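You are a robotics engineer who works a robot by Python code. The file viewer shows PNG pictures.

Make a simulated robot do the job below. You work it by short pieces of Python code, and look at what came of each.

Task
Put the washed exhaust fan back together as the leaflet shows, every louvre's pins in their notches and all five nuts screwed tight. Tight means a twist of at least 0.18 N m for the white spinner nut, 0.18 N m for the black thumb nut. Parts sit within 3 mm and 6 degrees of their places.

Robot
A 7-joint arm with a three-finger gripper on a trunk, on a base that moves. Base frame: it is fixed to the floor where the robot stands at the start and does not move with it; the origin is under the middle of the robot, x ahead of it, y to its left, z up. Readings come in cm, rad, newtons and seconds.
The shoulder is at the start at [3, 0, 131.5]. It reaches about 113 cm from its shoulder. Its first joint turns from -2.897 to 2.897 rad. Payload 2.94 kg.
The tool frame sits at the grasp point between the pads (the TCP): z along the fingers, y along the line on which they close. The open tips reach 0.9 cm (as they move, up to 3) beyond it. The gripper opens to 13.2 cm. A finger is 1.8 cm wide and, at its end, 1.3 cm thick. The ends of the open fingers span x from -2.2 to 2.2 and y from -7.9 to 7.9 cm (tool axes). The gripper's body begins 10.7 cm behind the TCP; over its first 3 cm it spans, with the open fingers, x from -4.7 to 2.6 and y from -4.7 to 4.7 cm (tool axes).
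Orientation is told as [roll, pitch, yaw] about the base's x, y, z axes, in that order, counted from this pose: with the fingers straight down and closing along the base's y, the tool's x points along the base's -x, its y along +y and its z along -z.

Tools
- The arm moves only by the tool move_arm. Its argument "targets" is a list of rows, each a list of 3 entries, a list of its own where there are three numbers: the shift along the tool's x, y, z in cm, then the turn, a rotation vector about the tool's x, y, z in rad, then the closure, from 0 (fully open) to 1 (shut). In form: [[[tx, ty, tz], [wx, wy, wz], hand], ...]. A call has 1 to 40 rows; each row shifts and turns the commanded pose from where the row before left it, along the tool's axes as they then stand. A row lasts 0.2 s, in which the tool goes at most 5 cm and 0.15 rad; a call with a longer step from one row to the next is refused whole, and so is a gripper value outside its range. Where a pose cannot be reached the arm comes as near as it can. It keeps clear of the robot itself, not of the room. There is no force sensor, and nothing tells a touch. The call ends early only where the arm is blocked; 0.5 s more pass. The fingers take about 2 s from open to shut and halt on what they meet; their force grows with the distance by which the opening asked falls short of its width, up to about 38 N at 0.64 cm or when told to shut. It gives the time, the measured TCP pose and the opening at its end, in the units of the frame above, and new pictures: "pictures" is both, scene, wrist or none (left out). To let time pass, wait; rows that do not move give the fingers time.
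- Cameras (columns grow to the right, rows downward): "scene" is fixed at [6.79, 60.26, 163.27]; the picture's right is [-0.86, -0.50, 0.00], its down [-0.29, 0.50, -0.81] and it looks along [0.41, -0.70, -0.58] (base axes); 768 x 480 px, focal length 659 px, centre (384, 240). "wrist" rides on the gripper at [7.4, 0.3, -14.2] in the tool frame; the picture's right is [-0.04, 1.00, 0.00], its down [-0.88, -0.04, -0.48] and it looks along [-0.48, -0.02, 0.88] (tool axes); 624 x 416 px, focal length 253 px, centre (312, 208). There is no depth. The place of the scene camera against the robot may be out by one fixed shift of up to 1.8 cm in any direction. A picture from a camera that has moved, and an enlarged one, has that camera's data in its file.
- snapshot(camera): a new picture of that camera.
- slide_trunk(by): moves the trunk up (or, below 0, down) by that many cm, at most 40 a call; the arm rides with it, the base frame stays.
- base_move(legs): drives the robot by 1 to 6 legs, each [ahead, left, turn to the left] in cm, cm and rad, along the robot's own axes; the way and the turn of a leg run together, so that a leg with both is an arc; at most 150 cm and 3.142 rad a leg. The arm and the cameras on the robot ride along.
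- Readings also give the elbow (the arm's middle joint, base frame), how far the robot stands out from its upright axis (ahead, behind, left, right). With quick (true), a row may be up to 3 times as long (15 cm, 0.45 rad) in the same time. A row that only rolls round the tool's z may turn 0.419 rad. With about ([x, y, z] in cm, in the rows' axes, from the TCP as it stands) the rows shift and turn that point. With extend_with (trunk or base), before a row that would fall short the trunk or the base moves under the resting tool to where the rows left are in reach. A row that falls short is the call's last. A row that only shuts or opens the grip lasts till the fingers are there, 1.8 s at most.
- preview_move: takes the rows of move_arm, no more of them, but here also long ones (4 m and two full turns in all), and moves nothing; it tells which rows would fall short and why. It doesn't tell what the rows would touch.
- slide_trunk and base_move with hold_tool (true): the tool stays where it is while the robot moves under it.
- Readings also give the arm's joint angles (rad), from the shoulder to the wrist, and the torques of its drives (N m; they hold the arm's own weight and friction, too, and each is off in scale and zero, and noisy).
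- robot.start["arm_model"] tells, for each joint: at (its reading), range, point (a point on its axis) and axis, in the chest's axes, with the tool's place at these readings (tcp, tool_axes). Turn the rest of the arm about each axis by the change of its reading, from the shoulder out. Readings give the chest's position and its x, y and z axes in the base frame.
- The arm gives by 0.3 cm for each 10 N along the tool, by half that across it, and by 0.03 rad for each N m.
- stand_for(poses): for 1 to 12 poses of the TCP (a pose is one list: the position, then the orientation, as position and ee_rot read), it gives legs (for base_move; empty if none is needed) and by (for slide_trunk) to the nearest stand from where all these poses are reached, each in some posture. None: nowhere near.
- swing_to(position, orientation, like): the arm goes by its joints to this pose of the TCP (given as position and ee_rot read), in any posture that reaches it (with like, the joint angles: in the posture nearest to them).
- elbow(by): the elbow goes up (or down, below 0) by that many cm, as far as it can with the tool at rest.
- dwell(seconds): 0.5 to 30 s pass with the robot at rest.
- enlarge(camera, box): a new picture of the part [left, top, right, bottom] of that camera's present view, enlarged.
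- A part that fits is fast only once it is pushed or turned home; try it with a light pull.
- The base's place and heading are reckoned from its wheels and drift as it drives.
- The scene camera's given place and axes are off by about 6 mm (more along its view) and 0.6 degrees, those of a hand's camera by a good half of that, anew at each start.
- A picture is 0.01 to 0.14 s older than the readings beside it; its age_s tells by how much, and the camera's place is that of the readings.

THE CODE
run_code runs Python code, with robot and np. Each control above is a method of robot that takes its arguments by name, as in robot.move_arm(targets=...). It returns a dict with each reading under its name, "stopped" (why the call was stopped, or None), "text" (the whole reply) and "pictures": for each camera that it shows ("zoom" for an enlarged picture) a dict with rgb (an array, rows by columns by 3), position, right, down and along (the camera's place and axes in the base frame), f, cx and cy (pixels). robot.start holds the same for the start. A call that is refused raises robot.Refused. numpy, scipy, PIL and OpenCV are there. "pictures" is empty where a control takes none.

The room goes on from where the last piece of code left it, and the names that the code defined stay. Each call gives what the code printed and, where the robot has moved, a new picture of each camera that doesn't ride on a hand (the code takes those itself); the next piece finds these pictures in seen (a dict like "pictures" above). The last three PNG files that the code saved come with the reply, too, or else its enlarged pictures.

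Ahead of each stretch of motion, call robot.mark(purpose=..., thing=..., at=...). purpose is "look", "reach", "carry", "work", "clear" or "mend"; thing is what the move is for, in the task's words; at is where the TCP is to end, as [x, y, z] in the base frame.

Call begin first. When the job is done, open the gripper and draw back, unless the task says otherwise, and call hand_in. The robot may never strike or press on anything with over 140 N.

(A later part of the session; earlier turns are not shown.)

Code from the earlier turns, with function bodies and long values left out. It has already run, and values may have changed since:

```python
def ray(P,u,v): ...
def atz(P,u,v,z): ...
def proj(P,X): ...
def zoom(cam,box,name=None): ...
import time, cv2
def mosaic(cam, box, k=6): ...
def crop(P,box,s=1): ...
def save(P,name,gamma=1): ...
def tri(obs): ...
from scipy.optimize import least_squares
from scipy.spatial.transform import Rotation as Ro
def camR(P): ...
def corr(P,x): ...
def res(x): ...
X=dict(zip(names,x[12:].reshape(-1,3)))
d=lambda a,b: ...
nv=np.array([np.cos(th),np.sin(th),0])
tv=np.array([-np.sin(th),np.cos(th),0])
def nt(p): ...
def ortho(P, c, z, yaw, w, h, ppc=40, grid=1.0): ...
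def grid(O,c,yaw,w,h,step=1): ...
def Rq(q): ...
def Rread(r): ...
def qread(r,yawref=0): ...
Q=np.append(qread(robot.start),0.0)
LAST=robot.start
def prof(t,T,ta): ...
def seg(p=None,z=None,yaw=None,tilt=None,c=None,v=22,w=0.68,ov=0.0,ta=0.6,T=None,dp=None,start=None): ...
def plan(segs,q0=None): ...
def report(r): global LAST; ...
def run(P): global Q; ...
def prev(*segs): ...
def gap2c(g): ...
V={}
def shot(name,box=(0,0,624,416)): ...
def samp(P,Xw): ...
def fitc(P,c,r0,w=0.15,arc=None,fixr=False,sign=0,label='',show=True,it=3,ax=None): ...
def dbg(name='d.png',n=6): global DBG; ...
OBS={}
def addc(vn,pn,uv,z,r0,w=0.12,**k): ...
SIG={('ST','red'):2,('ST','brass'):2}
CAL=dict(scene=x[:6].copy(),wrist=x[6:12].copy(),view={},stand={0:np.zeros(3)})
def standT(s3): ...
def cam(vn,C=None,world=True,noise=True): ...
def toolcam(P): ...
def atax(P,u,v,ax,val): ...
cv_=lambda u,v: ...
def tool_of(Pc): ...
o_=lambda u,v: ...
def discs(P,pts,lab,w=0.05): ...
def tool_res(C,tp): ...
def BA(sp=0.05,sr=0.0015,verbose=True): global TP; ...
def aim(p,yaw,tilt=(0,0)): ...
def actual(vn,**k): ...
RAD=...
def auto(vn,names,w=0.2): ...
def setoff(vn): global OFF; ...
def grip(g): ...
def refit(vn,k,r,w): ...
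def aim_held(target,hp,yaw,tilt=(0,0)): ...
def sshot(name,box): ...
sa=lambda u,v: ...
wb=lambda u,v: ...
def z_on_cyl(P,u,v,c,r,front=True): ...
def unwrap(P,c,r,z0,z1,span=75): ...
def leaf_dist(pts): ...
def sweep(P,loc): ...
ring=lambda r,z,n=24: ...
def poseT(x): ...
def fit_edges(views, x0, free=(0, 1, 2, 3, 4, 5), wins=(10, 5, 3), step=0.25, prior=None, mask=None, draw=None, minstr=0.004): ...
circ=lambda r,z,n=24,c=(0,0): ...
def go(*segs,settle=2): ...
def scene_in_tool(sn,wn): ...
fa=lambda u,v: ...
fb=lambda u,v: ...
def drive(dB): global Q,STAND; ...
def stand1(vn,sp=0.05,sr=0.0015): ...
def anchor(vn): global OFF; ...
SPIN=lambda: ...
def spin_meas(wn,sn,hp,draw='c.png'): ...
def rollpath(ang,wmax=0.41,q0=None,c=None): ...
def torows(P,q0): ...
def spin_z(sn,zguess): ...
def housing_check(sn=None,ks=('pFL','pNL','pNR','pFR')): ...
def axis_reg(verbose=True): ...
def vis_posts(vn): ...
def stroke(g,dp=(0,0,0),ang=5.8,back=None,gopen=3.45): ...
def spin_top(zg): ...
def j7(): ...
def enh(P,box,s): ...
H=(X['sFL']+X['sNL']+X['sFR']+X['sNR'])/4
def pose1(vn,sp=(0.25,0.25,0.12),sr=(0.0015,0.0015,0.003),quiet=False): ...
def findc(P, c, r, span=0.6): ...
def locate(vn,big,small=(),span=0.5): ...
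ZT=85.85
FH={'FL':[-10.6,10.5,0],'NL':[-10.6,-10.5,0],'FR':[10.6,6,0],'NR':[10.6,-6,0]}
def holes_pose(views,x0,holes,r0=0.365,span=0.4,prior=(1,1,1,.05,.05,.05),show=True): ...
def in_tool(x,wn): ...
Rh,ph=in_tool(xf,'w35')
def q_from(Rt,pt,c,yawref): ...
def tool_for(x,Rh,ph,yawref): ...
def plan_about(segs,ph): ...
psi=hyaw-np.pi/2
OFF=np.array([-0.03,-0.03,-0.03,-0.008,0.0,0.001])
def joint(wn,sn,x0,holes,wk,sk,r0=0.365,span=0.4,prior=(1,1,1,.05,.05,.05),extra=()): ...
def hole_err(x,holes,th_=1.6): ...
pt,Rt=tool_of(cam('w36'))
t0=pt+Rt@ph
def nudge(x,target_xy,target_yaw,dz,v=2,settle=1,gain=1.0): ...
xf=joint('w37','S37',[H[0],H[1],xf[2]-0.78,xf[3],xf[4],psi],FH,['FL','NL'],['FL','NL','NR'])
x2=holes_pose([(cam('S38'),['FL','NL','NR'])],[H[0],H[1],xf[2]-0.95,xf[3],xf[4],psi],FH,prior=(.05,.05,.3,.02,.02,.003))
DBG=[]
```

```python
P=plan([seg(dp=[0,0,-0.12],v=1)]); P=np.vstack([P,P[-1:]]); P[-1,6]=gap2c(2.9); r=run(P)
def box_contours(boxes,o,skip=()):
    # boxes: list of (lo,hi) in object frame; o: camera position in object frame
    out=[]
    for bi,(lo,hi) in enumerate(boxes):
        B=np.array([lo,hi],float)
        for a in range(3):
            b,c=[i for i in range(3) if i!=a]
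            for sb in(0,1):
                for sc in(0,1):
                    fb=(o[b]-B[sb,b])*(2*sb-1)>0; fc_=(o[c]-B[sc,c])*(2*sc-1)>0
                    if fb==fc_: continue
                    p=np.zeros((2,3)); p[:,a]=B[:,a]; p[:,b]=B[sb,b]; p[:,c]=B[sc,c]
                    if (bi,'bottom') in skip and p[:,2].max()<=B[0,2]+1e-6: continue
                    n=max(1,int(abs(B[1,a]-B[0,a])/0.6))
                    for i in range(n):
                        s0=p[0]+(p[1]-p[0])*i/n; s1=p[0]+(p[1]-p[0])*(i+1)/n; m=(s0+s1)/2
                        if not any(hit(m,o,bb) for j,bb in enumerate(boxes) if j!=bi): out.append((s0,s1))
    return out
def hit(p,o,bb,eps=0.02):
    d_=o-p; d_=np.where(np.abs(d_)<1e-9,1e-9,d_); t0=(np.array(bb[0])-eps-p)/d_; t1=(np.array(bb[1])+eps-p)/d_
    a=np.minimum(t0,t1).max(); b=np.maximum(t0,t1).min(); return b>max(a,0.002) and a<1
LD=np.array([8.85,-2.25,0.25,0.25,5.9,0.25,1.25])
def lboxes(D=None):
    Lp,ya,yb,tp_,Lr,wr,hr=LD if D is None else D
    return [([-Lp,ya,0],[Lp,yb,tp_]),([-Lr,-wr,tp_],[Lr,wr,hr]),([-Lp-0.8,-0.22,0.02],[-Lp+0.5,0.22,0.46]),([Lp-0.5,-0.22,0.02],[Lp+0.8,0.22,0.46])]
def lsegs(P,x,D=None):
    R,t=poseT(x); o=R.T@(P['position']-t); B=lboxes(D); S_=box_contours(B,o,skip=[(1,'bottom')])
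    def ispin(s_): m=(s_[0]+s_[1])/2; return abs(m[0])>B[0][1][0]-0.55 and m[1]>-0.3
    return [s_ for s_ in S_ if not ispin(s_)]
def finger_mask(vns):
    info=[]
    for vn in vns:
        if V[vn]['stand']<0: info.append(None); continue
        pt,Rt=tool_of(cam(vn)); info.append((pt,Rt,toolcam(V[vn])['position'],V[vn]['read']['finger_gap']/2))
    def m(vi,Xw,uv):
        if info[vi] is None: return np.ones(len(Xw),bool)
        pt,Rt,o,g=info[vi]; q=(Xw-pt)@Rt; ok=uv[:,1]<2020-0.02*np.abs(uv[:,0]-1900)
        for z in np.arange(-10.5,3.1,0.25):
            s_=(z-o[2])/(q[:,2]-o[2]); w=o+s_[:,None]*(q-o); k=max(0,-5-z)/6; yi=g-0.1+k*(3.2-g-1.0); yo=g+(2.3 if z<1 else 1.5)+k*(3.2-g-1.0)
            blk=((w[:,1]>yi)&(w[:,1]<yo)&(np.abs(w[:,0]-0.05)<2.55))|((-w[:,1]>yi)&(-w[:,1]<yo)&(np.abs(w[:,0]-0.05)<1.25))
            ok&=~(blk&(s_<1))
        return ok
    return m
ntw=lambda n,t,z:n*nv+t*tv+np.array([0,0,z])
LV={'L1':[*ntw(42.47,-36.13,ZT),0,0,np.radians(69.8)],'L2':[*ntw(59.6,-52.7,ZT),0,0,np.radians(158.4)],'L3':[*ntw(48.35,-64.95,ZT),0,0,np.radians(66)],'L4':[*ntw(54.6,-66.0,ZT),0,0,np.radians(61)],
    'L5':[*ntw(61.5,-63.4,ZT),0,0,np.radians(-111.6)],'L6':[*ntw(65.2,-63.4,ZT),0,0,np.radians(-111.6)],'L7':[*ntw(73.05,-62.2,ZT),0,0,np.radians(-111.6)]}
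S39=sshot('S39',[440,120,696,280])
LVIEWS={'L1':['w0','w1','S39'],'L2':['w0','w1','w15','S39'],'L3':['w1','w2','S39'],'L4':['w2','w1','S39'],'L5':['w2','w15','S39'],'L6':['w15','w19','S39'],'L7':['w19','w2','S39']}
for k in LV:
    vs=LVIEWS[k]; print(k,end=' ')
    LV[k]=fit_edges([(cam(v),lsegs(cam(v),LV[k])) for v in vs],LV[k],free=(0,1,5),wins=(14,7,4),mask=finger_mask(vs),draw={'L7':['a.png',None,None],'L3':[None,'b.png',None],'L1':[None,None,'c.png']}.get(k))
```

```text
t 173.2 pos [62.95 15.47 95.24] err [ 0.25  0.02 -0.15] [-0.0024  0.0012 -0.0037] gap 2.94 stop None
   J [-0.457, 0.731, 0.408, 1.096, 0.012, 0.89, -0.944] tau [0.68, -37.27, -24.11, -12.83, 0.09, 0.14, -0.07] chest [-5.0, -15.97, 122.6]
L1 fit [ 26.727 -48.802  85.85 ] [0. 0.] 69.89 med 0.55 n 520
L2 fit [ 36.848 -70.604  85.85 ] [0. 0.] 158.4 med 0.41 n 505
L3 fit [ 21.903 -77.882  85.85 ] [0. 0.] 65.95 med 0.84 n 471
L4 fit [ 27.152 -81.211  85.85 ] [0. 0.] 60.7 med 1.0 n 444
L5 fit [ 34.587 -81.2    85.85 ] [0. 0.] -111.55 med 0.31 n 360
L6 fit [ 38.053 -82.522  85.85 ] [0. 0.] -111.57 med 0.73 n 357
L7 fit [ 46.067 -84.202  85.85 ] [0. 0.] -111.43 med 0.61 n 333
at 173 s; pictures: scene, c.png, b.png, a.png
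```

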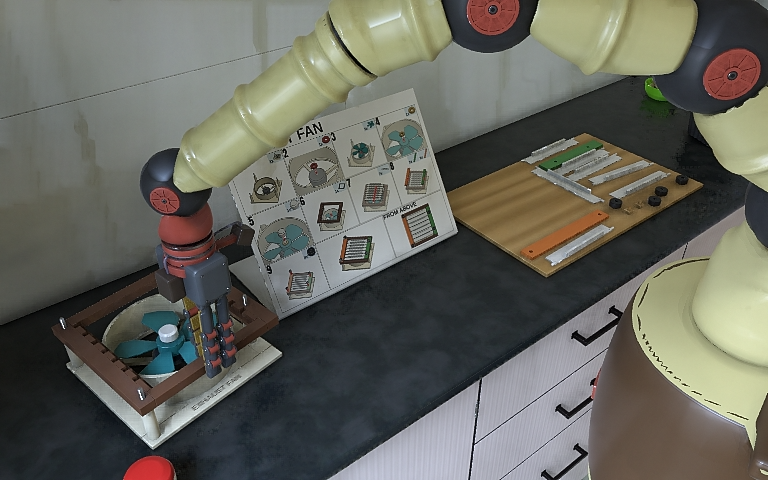

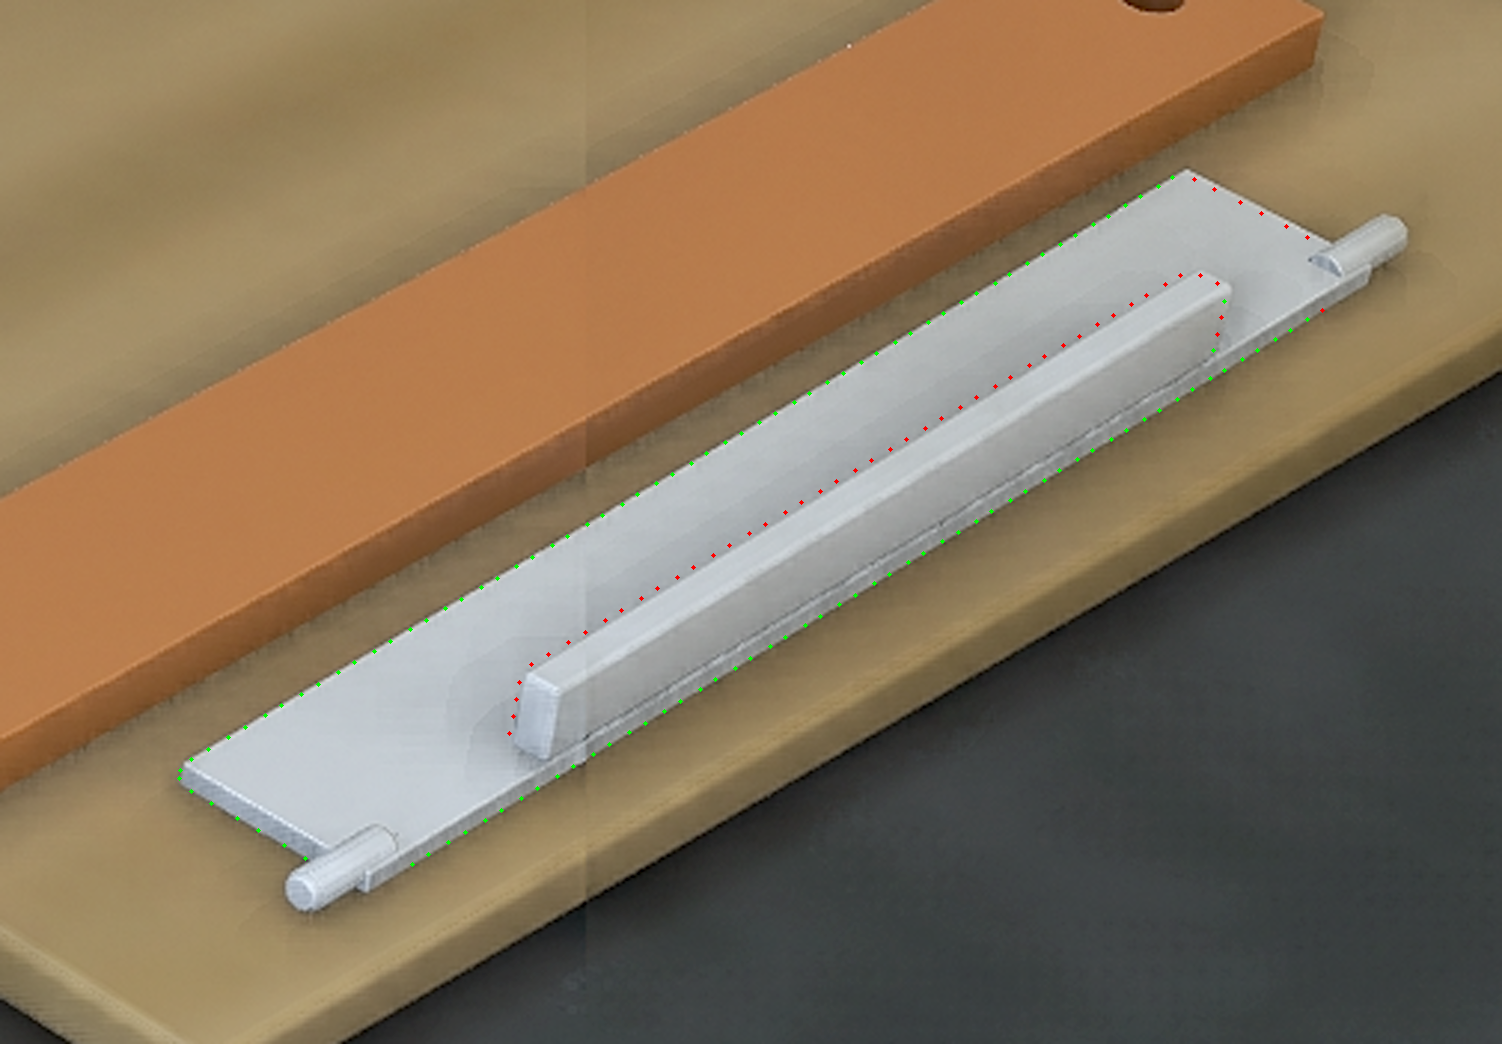

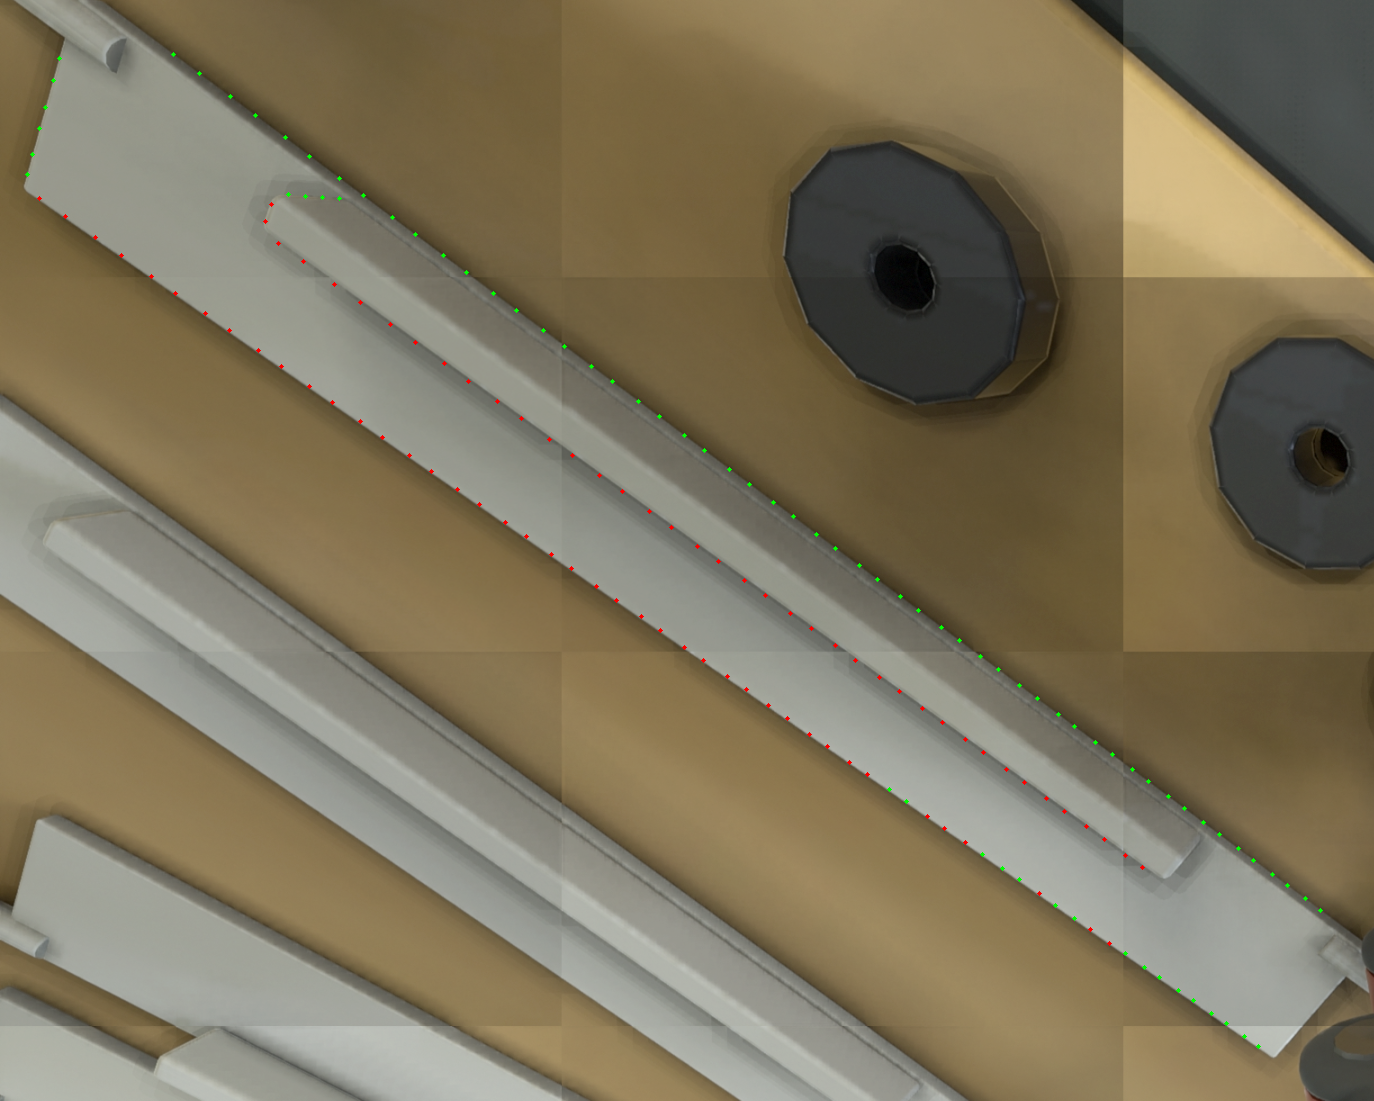

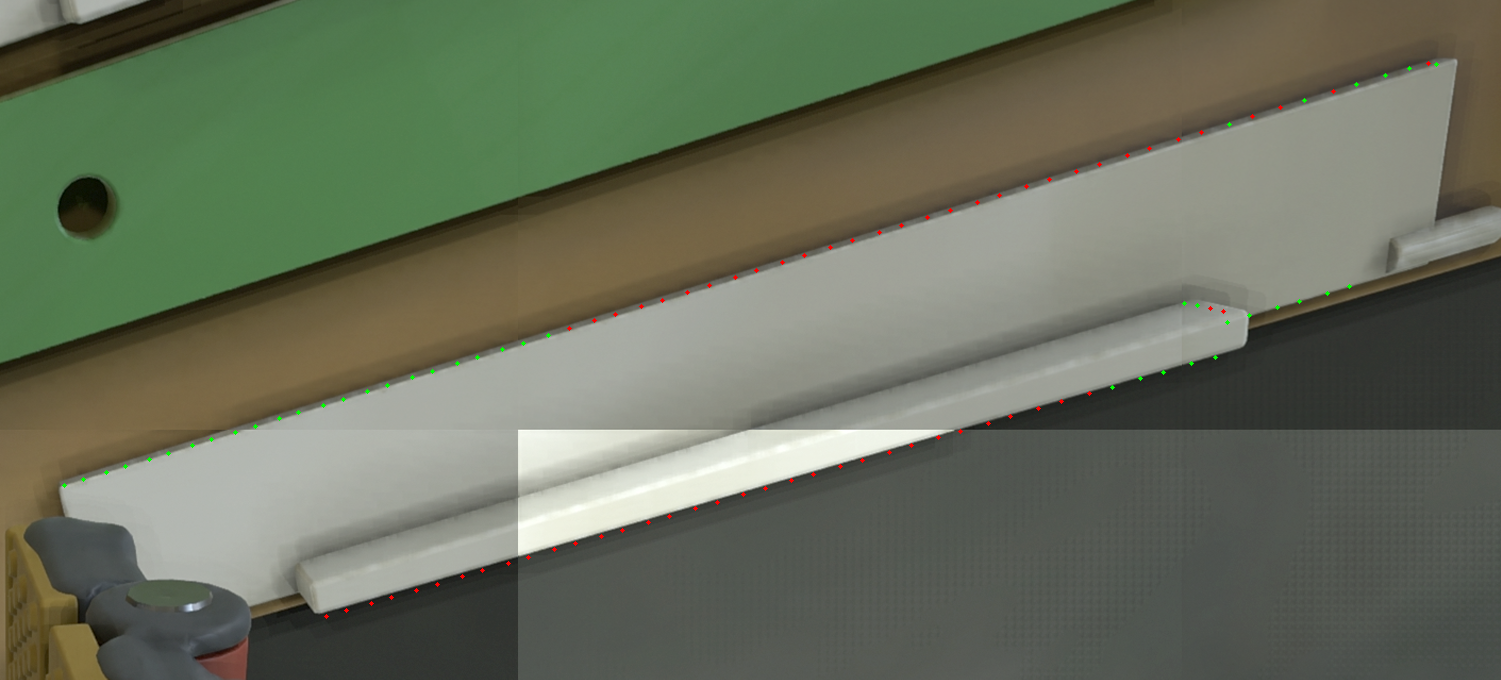

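```python
import inspect
P=shot('fr_rel'); save(crop(P,[0,0,P['rgb'].shape[1],P['rgb'].shape[0]],0.4),'a.png',0.8)
S=sshot('s_fr',[30,235,286,420]); save(S,'b.png',0.8)
s=robot.snapshot(camera='scene')['pictures']['scene']; save(crop(s,[0,0,768,480],2),'c.png')
print(LAST['text'])
```

```text
time_s: 173.2
position: [62.95, 15.47, 95.24]
ee_rot: [-0.003, -0.011, 1.387]
finger_gap: 2.94
joint angles: [-0.457, 0.731, 0.408, 1.096, 0.012, 0.89, -0.944]
joint torques: [0.68, -37.27, -24.11, -12.83, 0.09, 0.14, -0.07]
elbow: [30.59, -0.18, 144.72]
joints allow a turn about the tool's z of: [3.84, -1.92]
trunk travel left (down, up): [-29.1, 24.9]
robot x, y, heading: [-5.34, -16.61, -0.004]
stands out: [74.7, 29.3, 38.2, 27.3]
chest position: [-5.0, -15.97, 122.6]
chest axes: [[1.0, -0.0079, -0.0058], [0.0079, 1.0, -0.0035], [0.0059, 0.0035, 1.0]]
at 173 s; pictures: a.png, b.png, c.png
```

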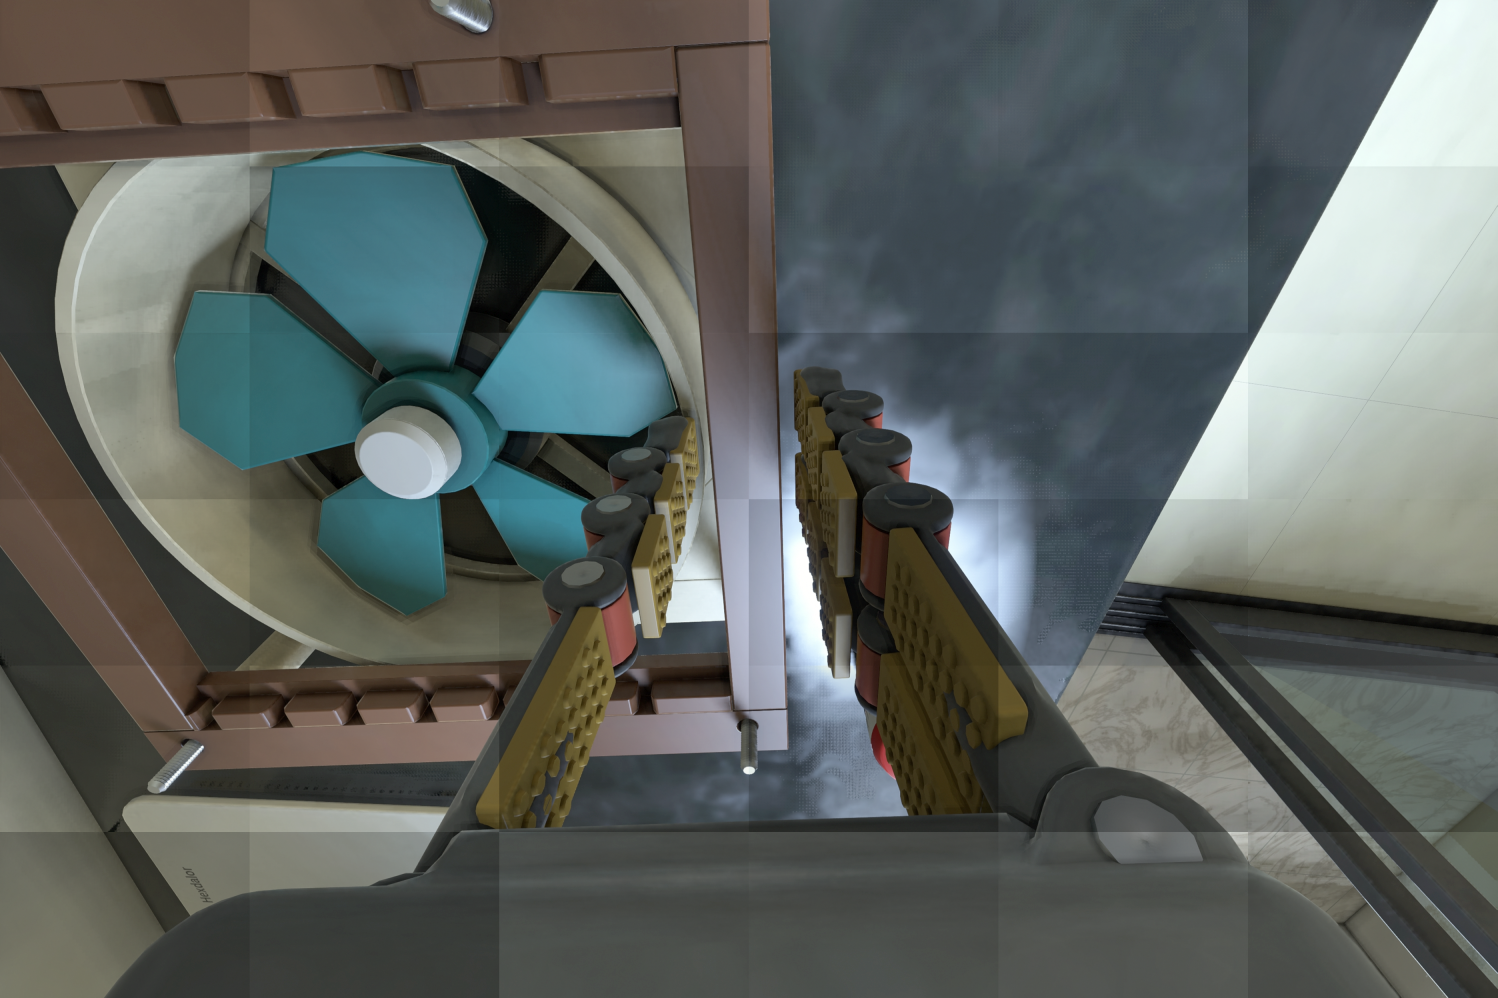

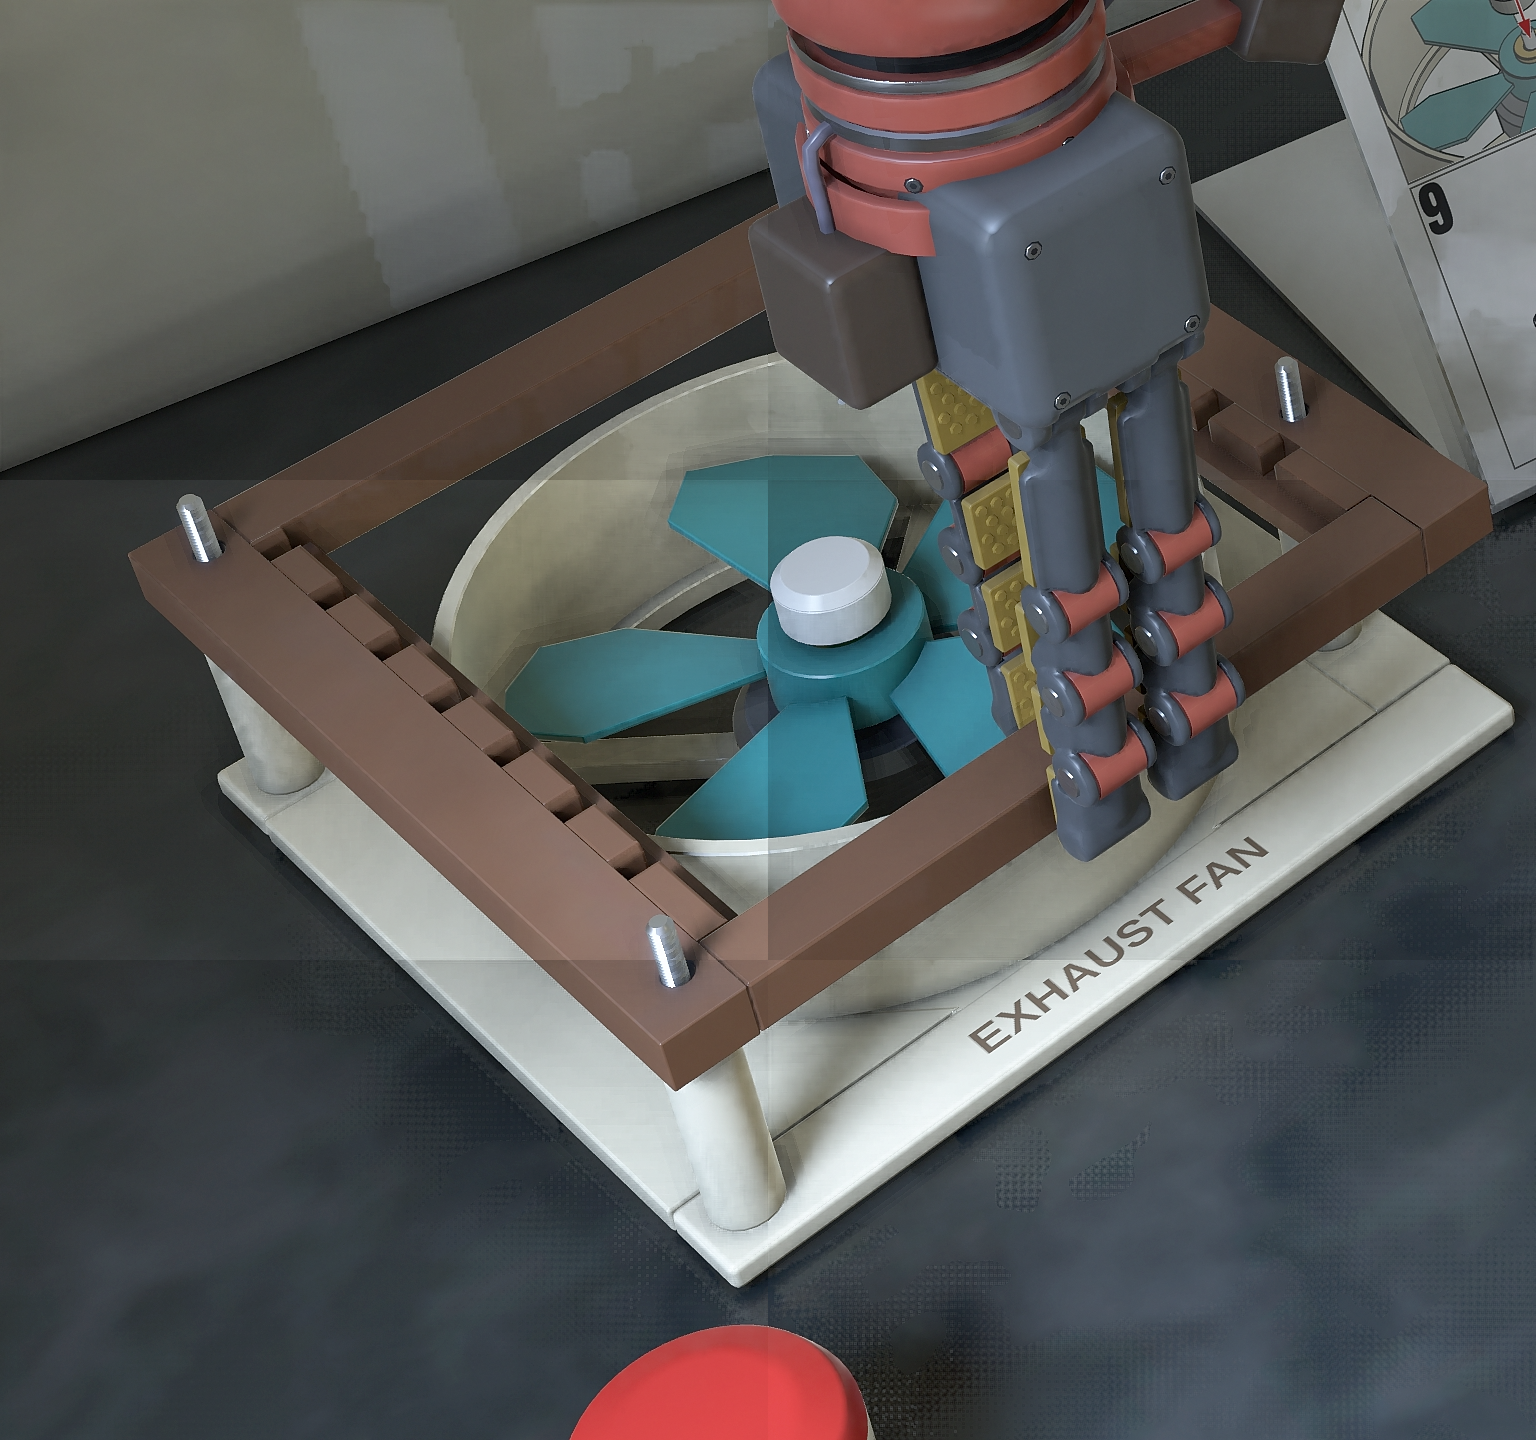

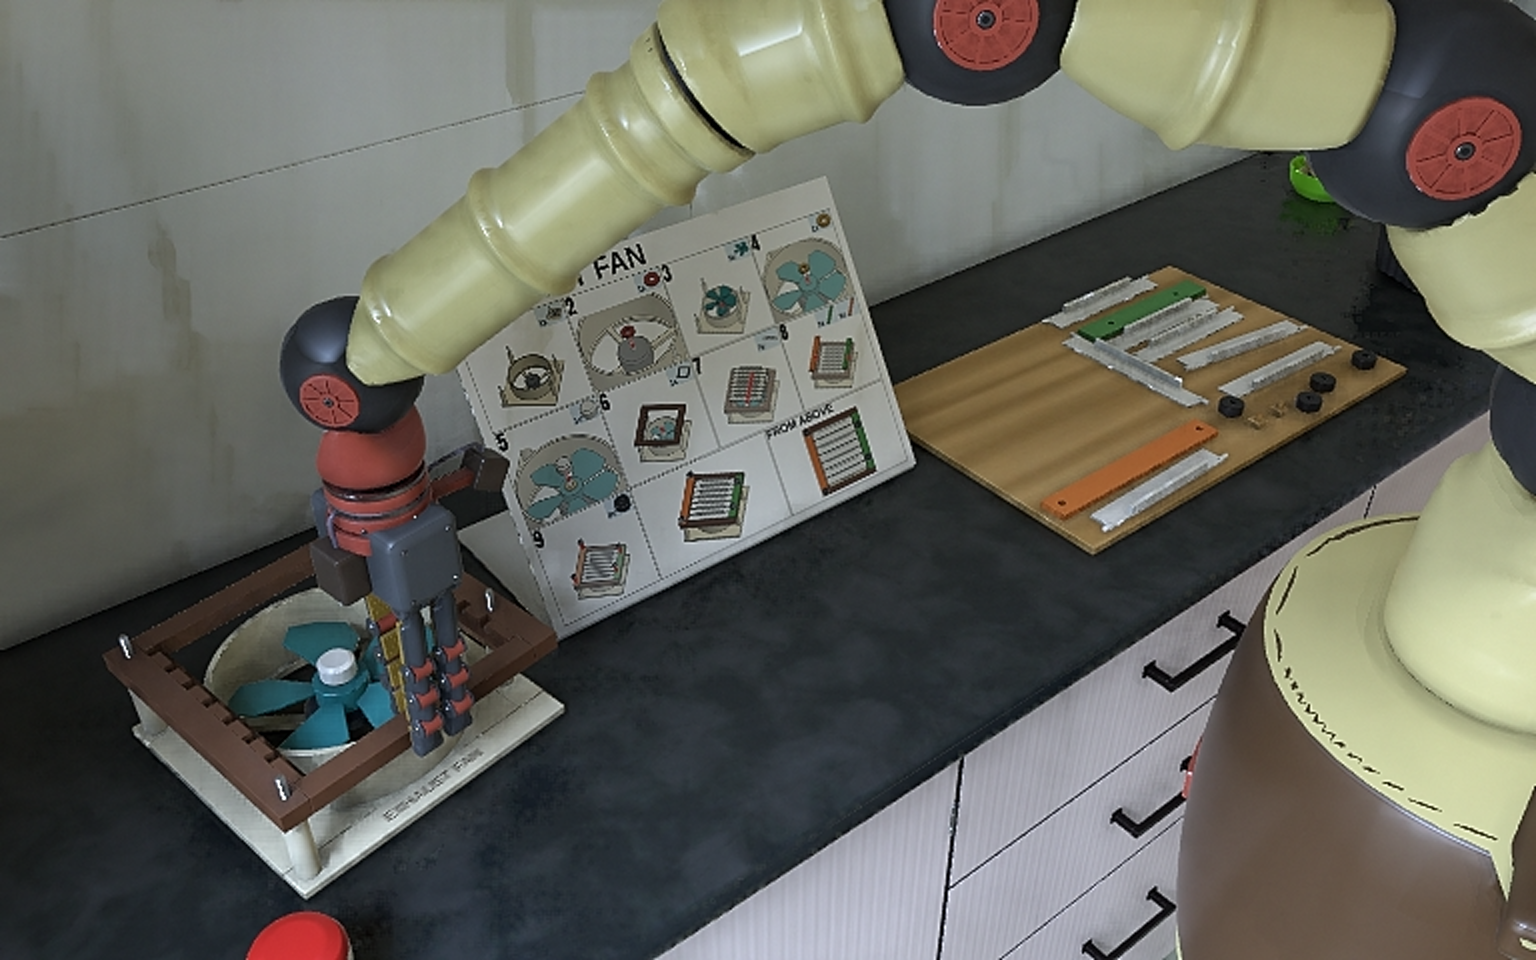

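```python
FB=[([-12,-12,-1.6],[-9.8,12,0]),([9.8,-12,-1.6],[12,12,0]),([-9.8,-12,-1.6],[9.8,-10,0]),([-9.8,10,-1.6],[9.8,12,0])]
def E(a,b): return (np.array(a,float),np.array(b,float))
xF=np.array([H[0],H[1],93.75,0,0,psi])
Ps=cam('s_fr')
ss=[E([-12,-12,0],[-12,12,0]),E([-12,-12,-1.6],[-12,12,-1.6]),E([-12,-12,0],[-3,-12,0]),E([-12,-12,-1.6],[-3,-12,-1.6]),E([6,-12,0],[12,-12,0]),E([6,-12,-1.6],[12,-12,-1.6]),E([12,-12,0],[12,-6,0]),E([-9,12,0],[4,12,0]),E([-9,10,0],[4,10,0]),E([-9,-10,0],[-3,-10,0]),E([-9.8,-10,0],[-9.8,10,0]),E([-12,-12,0],[-12,-12,-1.6])]
x1=fit_edges([(Ps,ss)],xF,wins=(8,4,2.5),draw=['a.png'])
x2=fit_edges([(Ps,ss)],xF,free=(0,1,5),wins=(8,4,2.5))
x3=fit_edges([(Ps,ss)],xF,free=(2,3,4),wins=(8,4,2.5))
print(H,np.degrees(psi))
DBG.clear()
locate('fr_rel',['spinT'],[],0.5); Pw=cam('fr_rel')
for k in ['sNL','sFL']:
    c,r_,e=fitc(Pw,X[k],0.2,0.08,fixr=True,it=2,label=k); print(k,(c-X[k]).round(3))
dbg()
```

```text
fit [73.853 13.479 93.595] [-0.0056 -0.0029] -100.35 med 0.41 n 550
fit [73.697 13.576 93.75 ] [0. 0.] -100.42 med 0.61 n 550
fit [73.646 13.669 93.857] [0.0034 0.0027] -100.42 med 0.81 n 550
[73.64621135 13.66870293 95.56050572] -100.41557039054278
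fr_rel noise [ 0.1817 -0.1164  0.0206 -0.0001 -0.0001 -0.0003] res {'spinT': 0.0}
off [ 0.2138  0.0196 -0.2557  0.0009  0.0041 -0.0001]
sNL [ 0.058 -0.071  0.   ]
sFL [-0.089 -0.05   0.   ]
at 173 s; pictures: a.png, d.png
```

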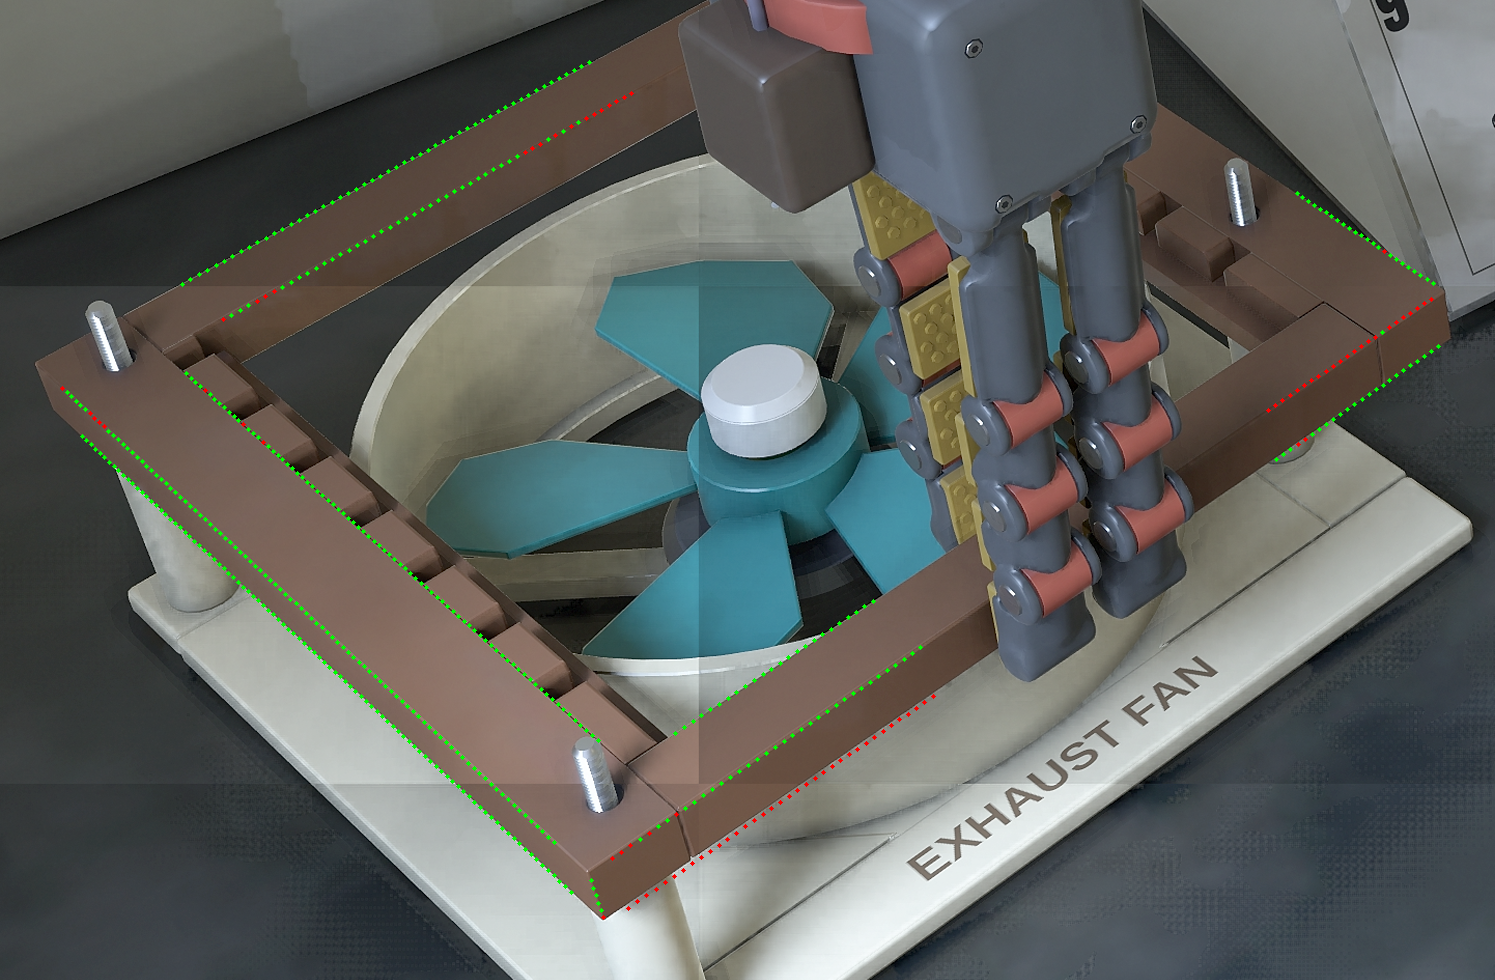

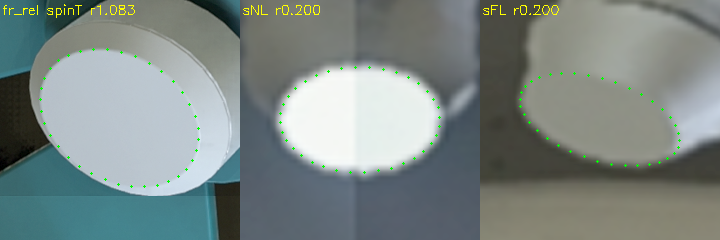

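```python
DBG.clear()
locate('fr_rel',['spinT'],['sNL','sFL'],0.5); Pw=cam('fr_rel')
top=[E([-12,-12,0],[-12,12,0]),E([-12,-12,0],[-3,-12,0]),E([6,-12,0],[12,-12,0]),E([12,-12,0],[12,-6,0]),E([-9,12,0],[4,12,0]),E([-9,10,0],[4,10,0]),E([-9,-10,0],[-3,-10,0]),E([-9.8,-10,0],[-9.8,10,0])]
wt=[E([-12,-12,0],[-8,-12,0]),E([-8,-12,0],[11,-12,0]),E([-9.8,-10,0],[9.8,-10,0]),E([9.8,-10,0],[9.8,1,0]),E([-9.8,1,0],[-9.8,10,0]),E([-9.8,-10,0],[-9.8,-7,0]),E([-9.8,10,0],[-1,10,0]),E([-9.8,12,0],[-4,12,0]),E([-12,2,0],[-12,12,0])]
x1=fit_edges([(Ps,top),(Pw,wt)],xF,wins=(10,5,2.5),draw=['a.png','b.png'])
xFr=x1
# bottom edges one by one
for e in [E([-12,-12,-1.6],[-12,12,-1.6]),E([-12,-12,-1.6],[-10,-12,-1.6]),E([-9,-12,-1.6],[-3,-12,-1.6]),E([6,-12,-1.6],[12,-12,-1.6]),E([-8,10,-1.6],[3,10,-1.6])]:
    y=fit_edges([(Ps,[e])],xFr,free=(2,),wins=(10,5,2.5)); print(e,'thickness',1.6+xFr[2]-y[2])
```

```text
fr_rel noise [ 0.0923 -0.1253  0.1222 -0.0013  0.0002 -0.0021] res {'spinT': 2.0, 'sNL': 1.0, 'sFL': 1.1}
off [ 0.1319 -0.0106 -0.164  -0.0004  0.0044 -0.0018]
fit [73.681 13.591 93.728] [-0.0014 -0.0006] -100.4 med 0.53 n 748
fit [73.681 13.591 93.839] [-0.0014 -0.0006] -100.4 med 0.0 n 96
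(array([-12. , -12. ,  -1.6]), array([-12. ,  12. ,  -1.6])) thickness 1.4883749761200136
fit [73.681 13.591 93.849] [-0.0014 -0.0006] -100.4 med 0.03 n 8
(array([-12. , -12. ,  -1.6]), array([-10. , -12. ,  -1.6])) thickness 1.4791092423830605
fit [73.681 13.591 93.866] [-0.0014 -0.0006] -100.4 med 0.03 n 24
(array([ -9. , -12. ,  -1.6]), array([ -3. , -12. ,  -1.6])) thickness 1.4617147013763088
fit [73.681 13.591 93.84 ] [-0.0014 -0.0006] -100.4 med 0.21 n 24
(array([  6. , -12. ,  -1.6]), array([ 12. , -12. ,  -1.6])) thickness 1.4879798685432775
fit [73.681 13.591 93.837] [-0.0014 -0.0006] -100.4 med 0.0 n 44
(array([-8. , 10. , -1.6]), array([ 3. , 10. , -1.6])) thickness 1.4910499976246427
at 173 s; pictures: a.png, b.png
```

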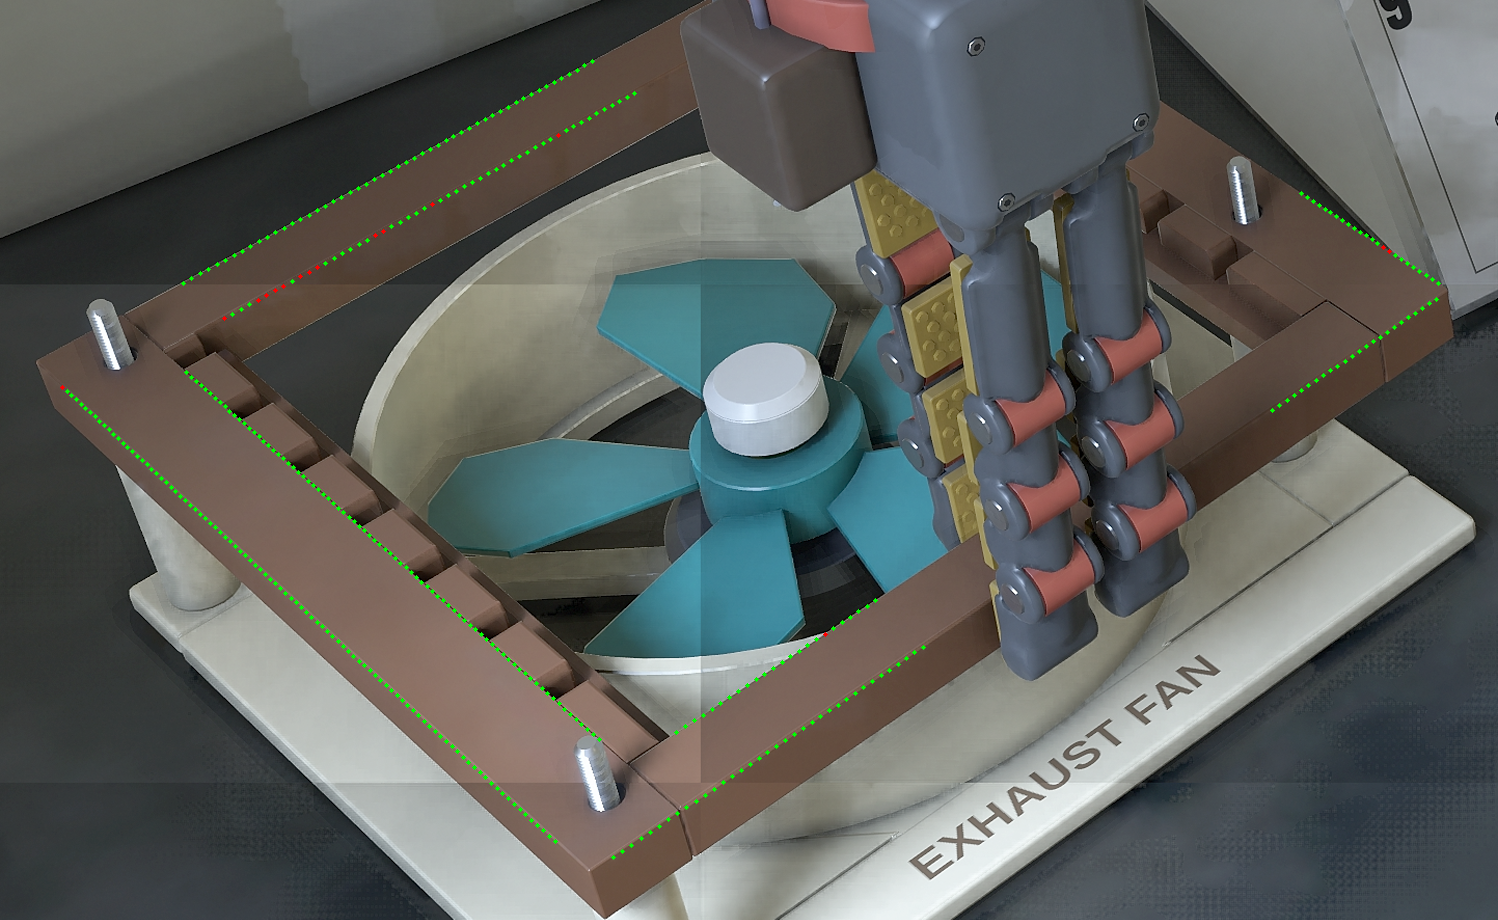

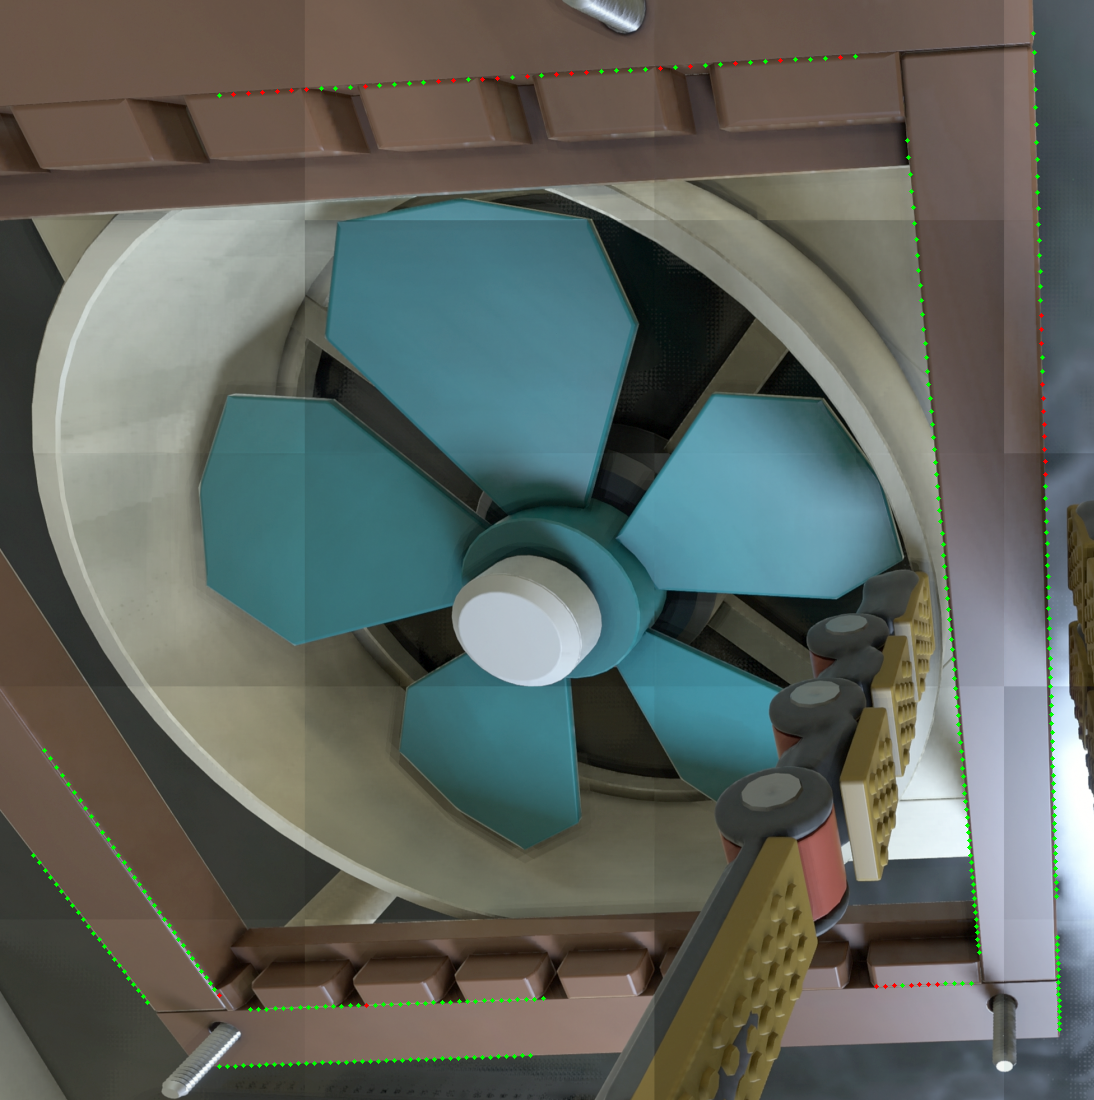

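```python
def overlay(P,x,segs,box3,name,sc=None,gamma=0.65,cols=None):
    R,t=poseT(x); uv=proj(P,np.array(box3,float)@R.T+t); l,tp=uv.min(0)-30; r_,b=uv.max(0)+30; sc=sc or min(1500/(r_-l),1100/(b-tp),5)
    C=crop(P,[l,tp,r_,b],sc); im=(255*(C['rgb']/255.)**gamma).astype(np.uint8)
    for i,(a,b_) in enumerate(segs):
        n=max(2,int(np.linalg.norm(np.array(a,float)-b_)/0.12))
        for u in proj(C,np.linspace(a,b_,n)@R.T+t): cv2.circle(im,(int(u[0]),int(u[1])),1,(0,255,0) if cols is None else cols[i],-1)
    save(im,name); return C
NY=[-6.69,-4.04,-1.39,1.27,3.92,6.57,9.225]
def fsegs(d=0.8,xl=8.4,xb=9.0,sides=(1,-1)):
    S=[]
    for s_ in sides:
        S+=[E([s_*xl,-10,-d],[s_*xl,10,-d])]
        ed=[-10]+[v for y in NY for v in (y-0.27,y+0.27)]+[10]
        for a,b in zip(ed[::2],ed[1::2]):
            S+=[E([s_*xb,a,-d],[s_*xb,b,-d]),E([s_*xb,a+0.165,0],[s_*xb,b-0.165,0]),E([s_*xb,a,-d],[s_*xb,a,-0.2]),E([s_*xb,b,-d],[s_*xb,b,-0.2])]
    return S
overlay(Pw,xFr,fsegs(sides=(1,)),[[8,-10.5,-1],[10,-10.5,0],[8,0,-1],[10,0,0]],'a.png')
overlay(Pw,xFr,fsegs(sides=(-1,)),[[-8,10.5,-1.6],[-10,10.5,0],[-8,0,-1.6],[-10,0,0]],'b.png')
overlay(Ps,xFr,fsegs(sides=(1,)),[[8,-10.5,-1.6],[10,-10.5,0],[8,-3,-1.6],[10,-3,0]],'c.png')
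```

```text
at 173 s; pictures: a.png, b.png, c.png
```

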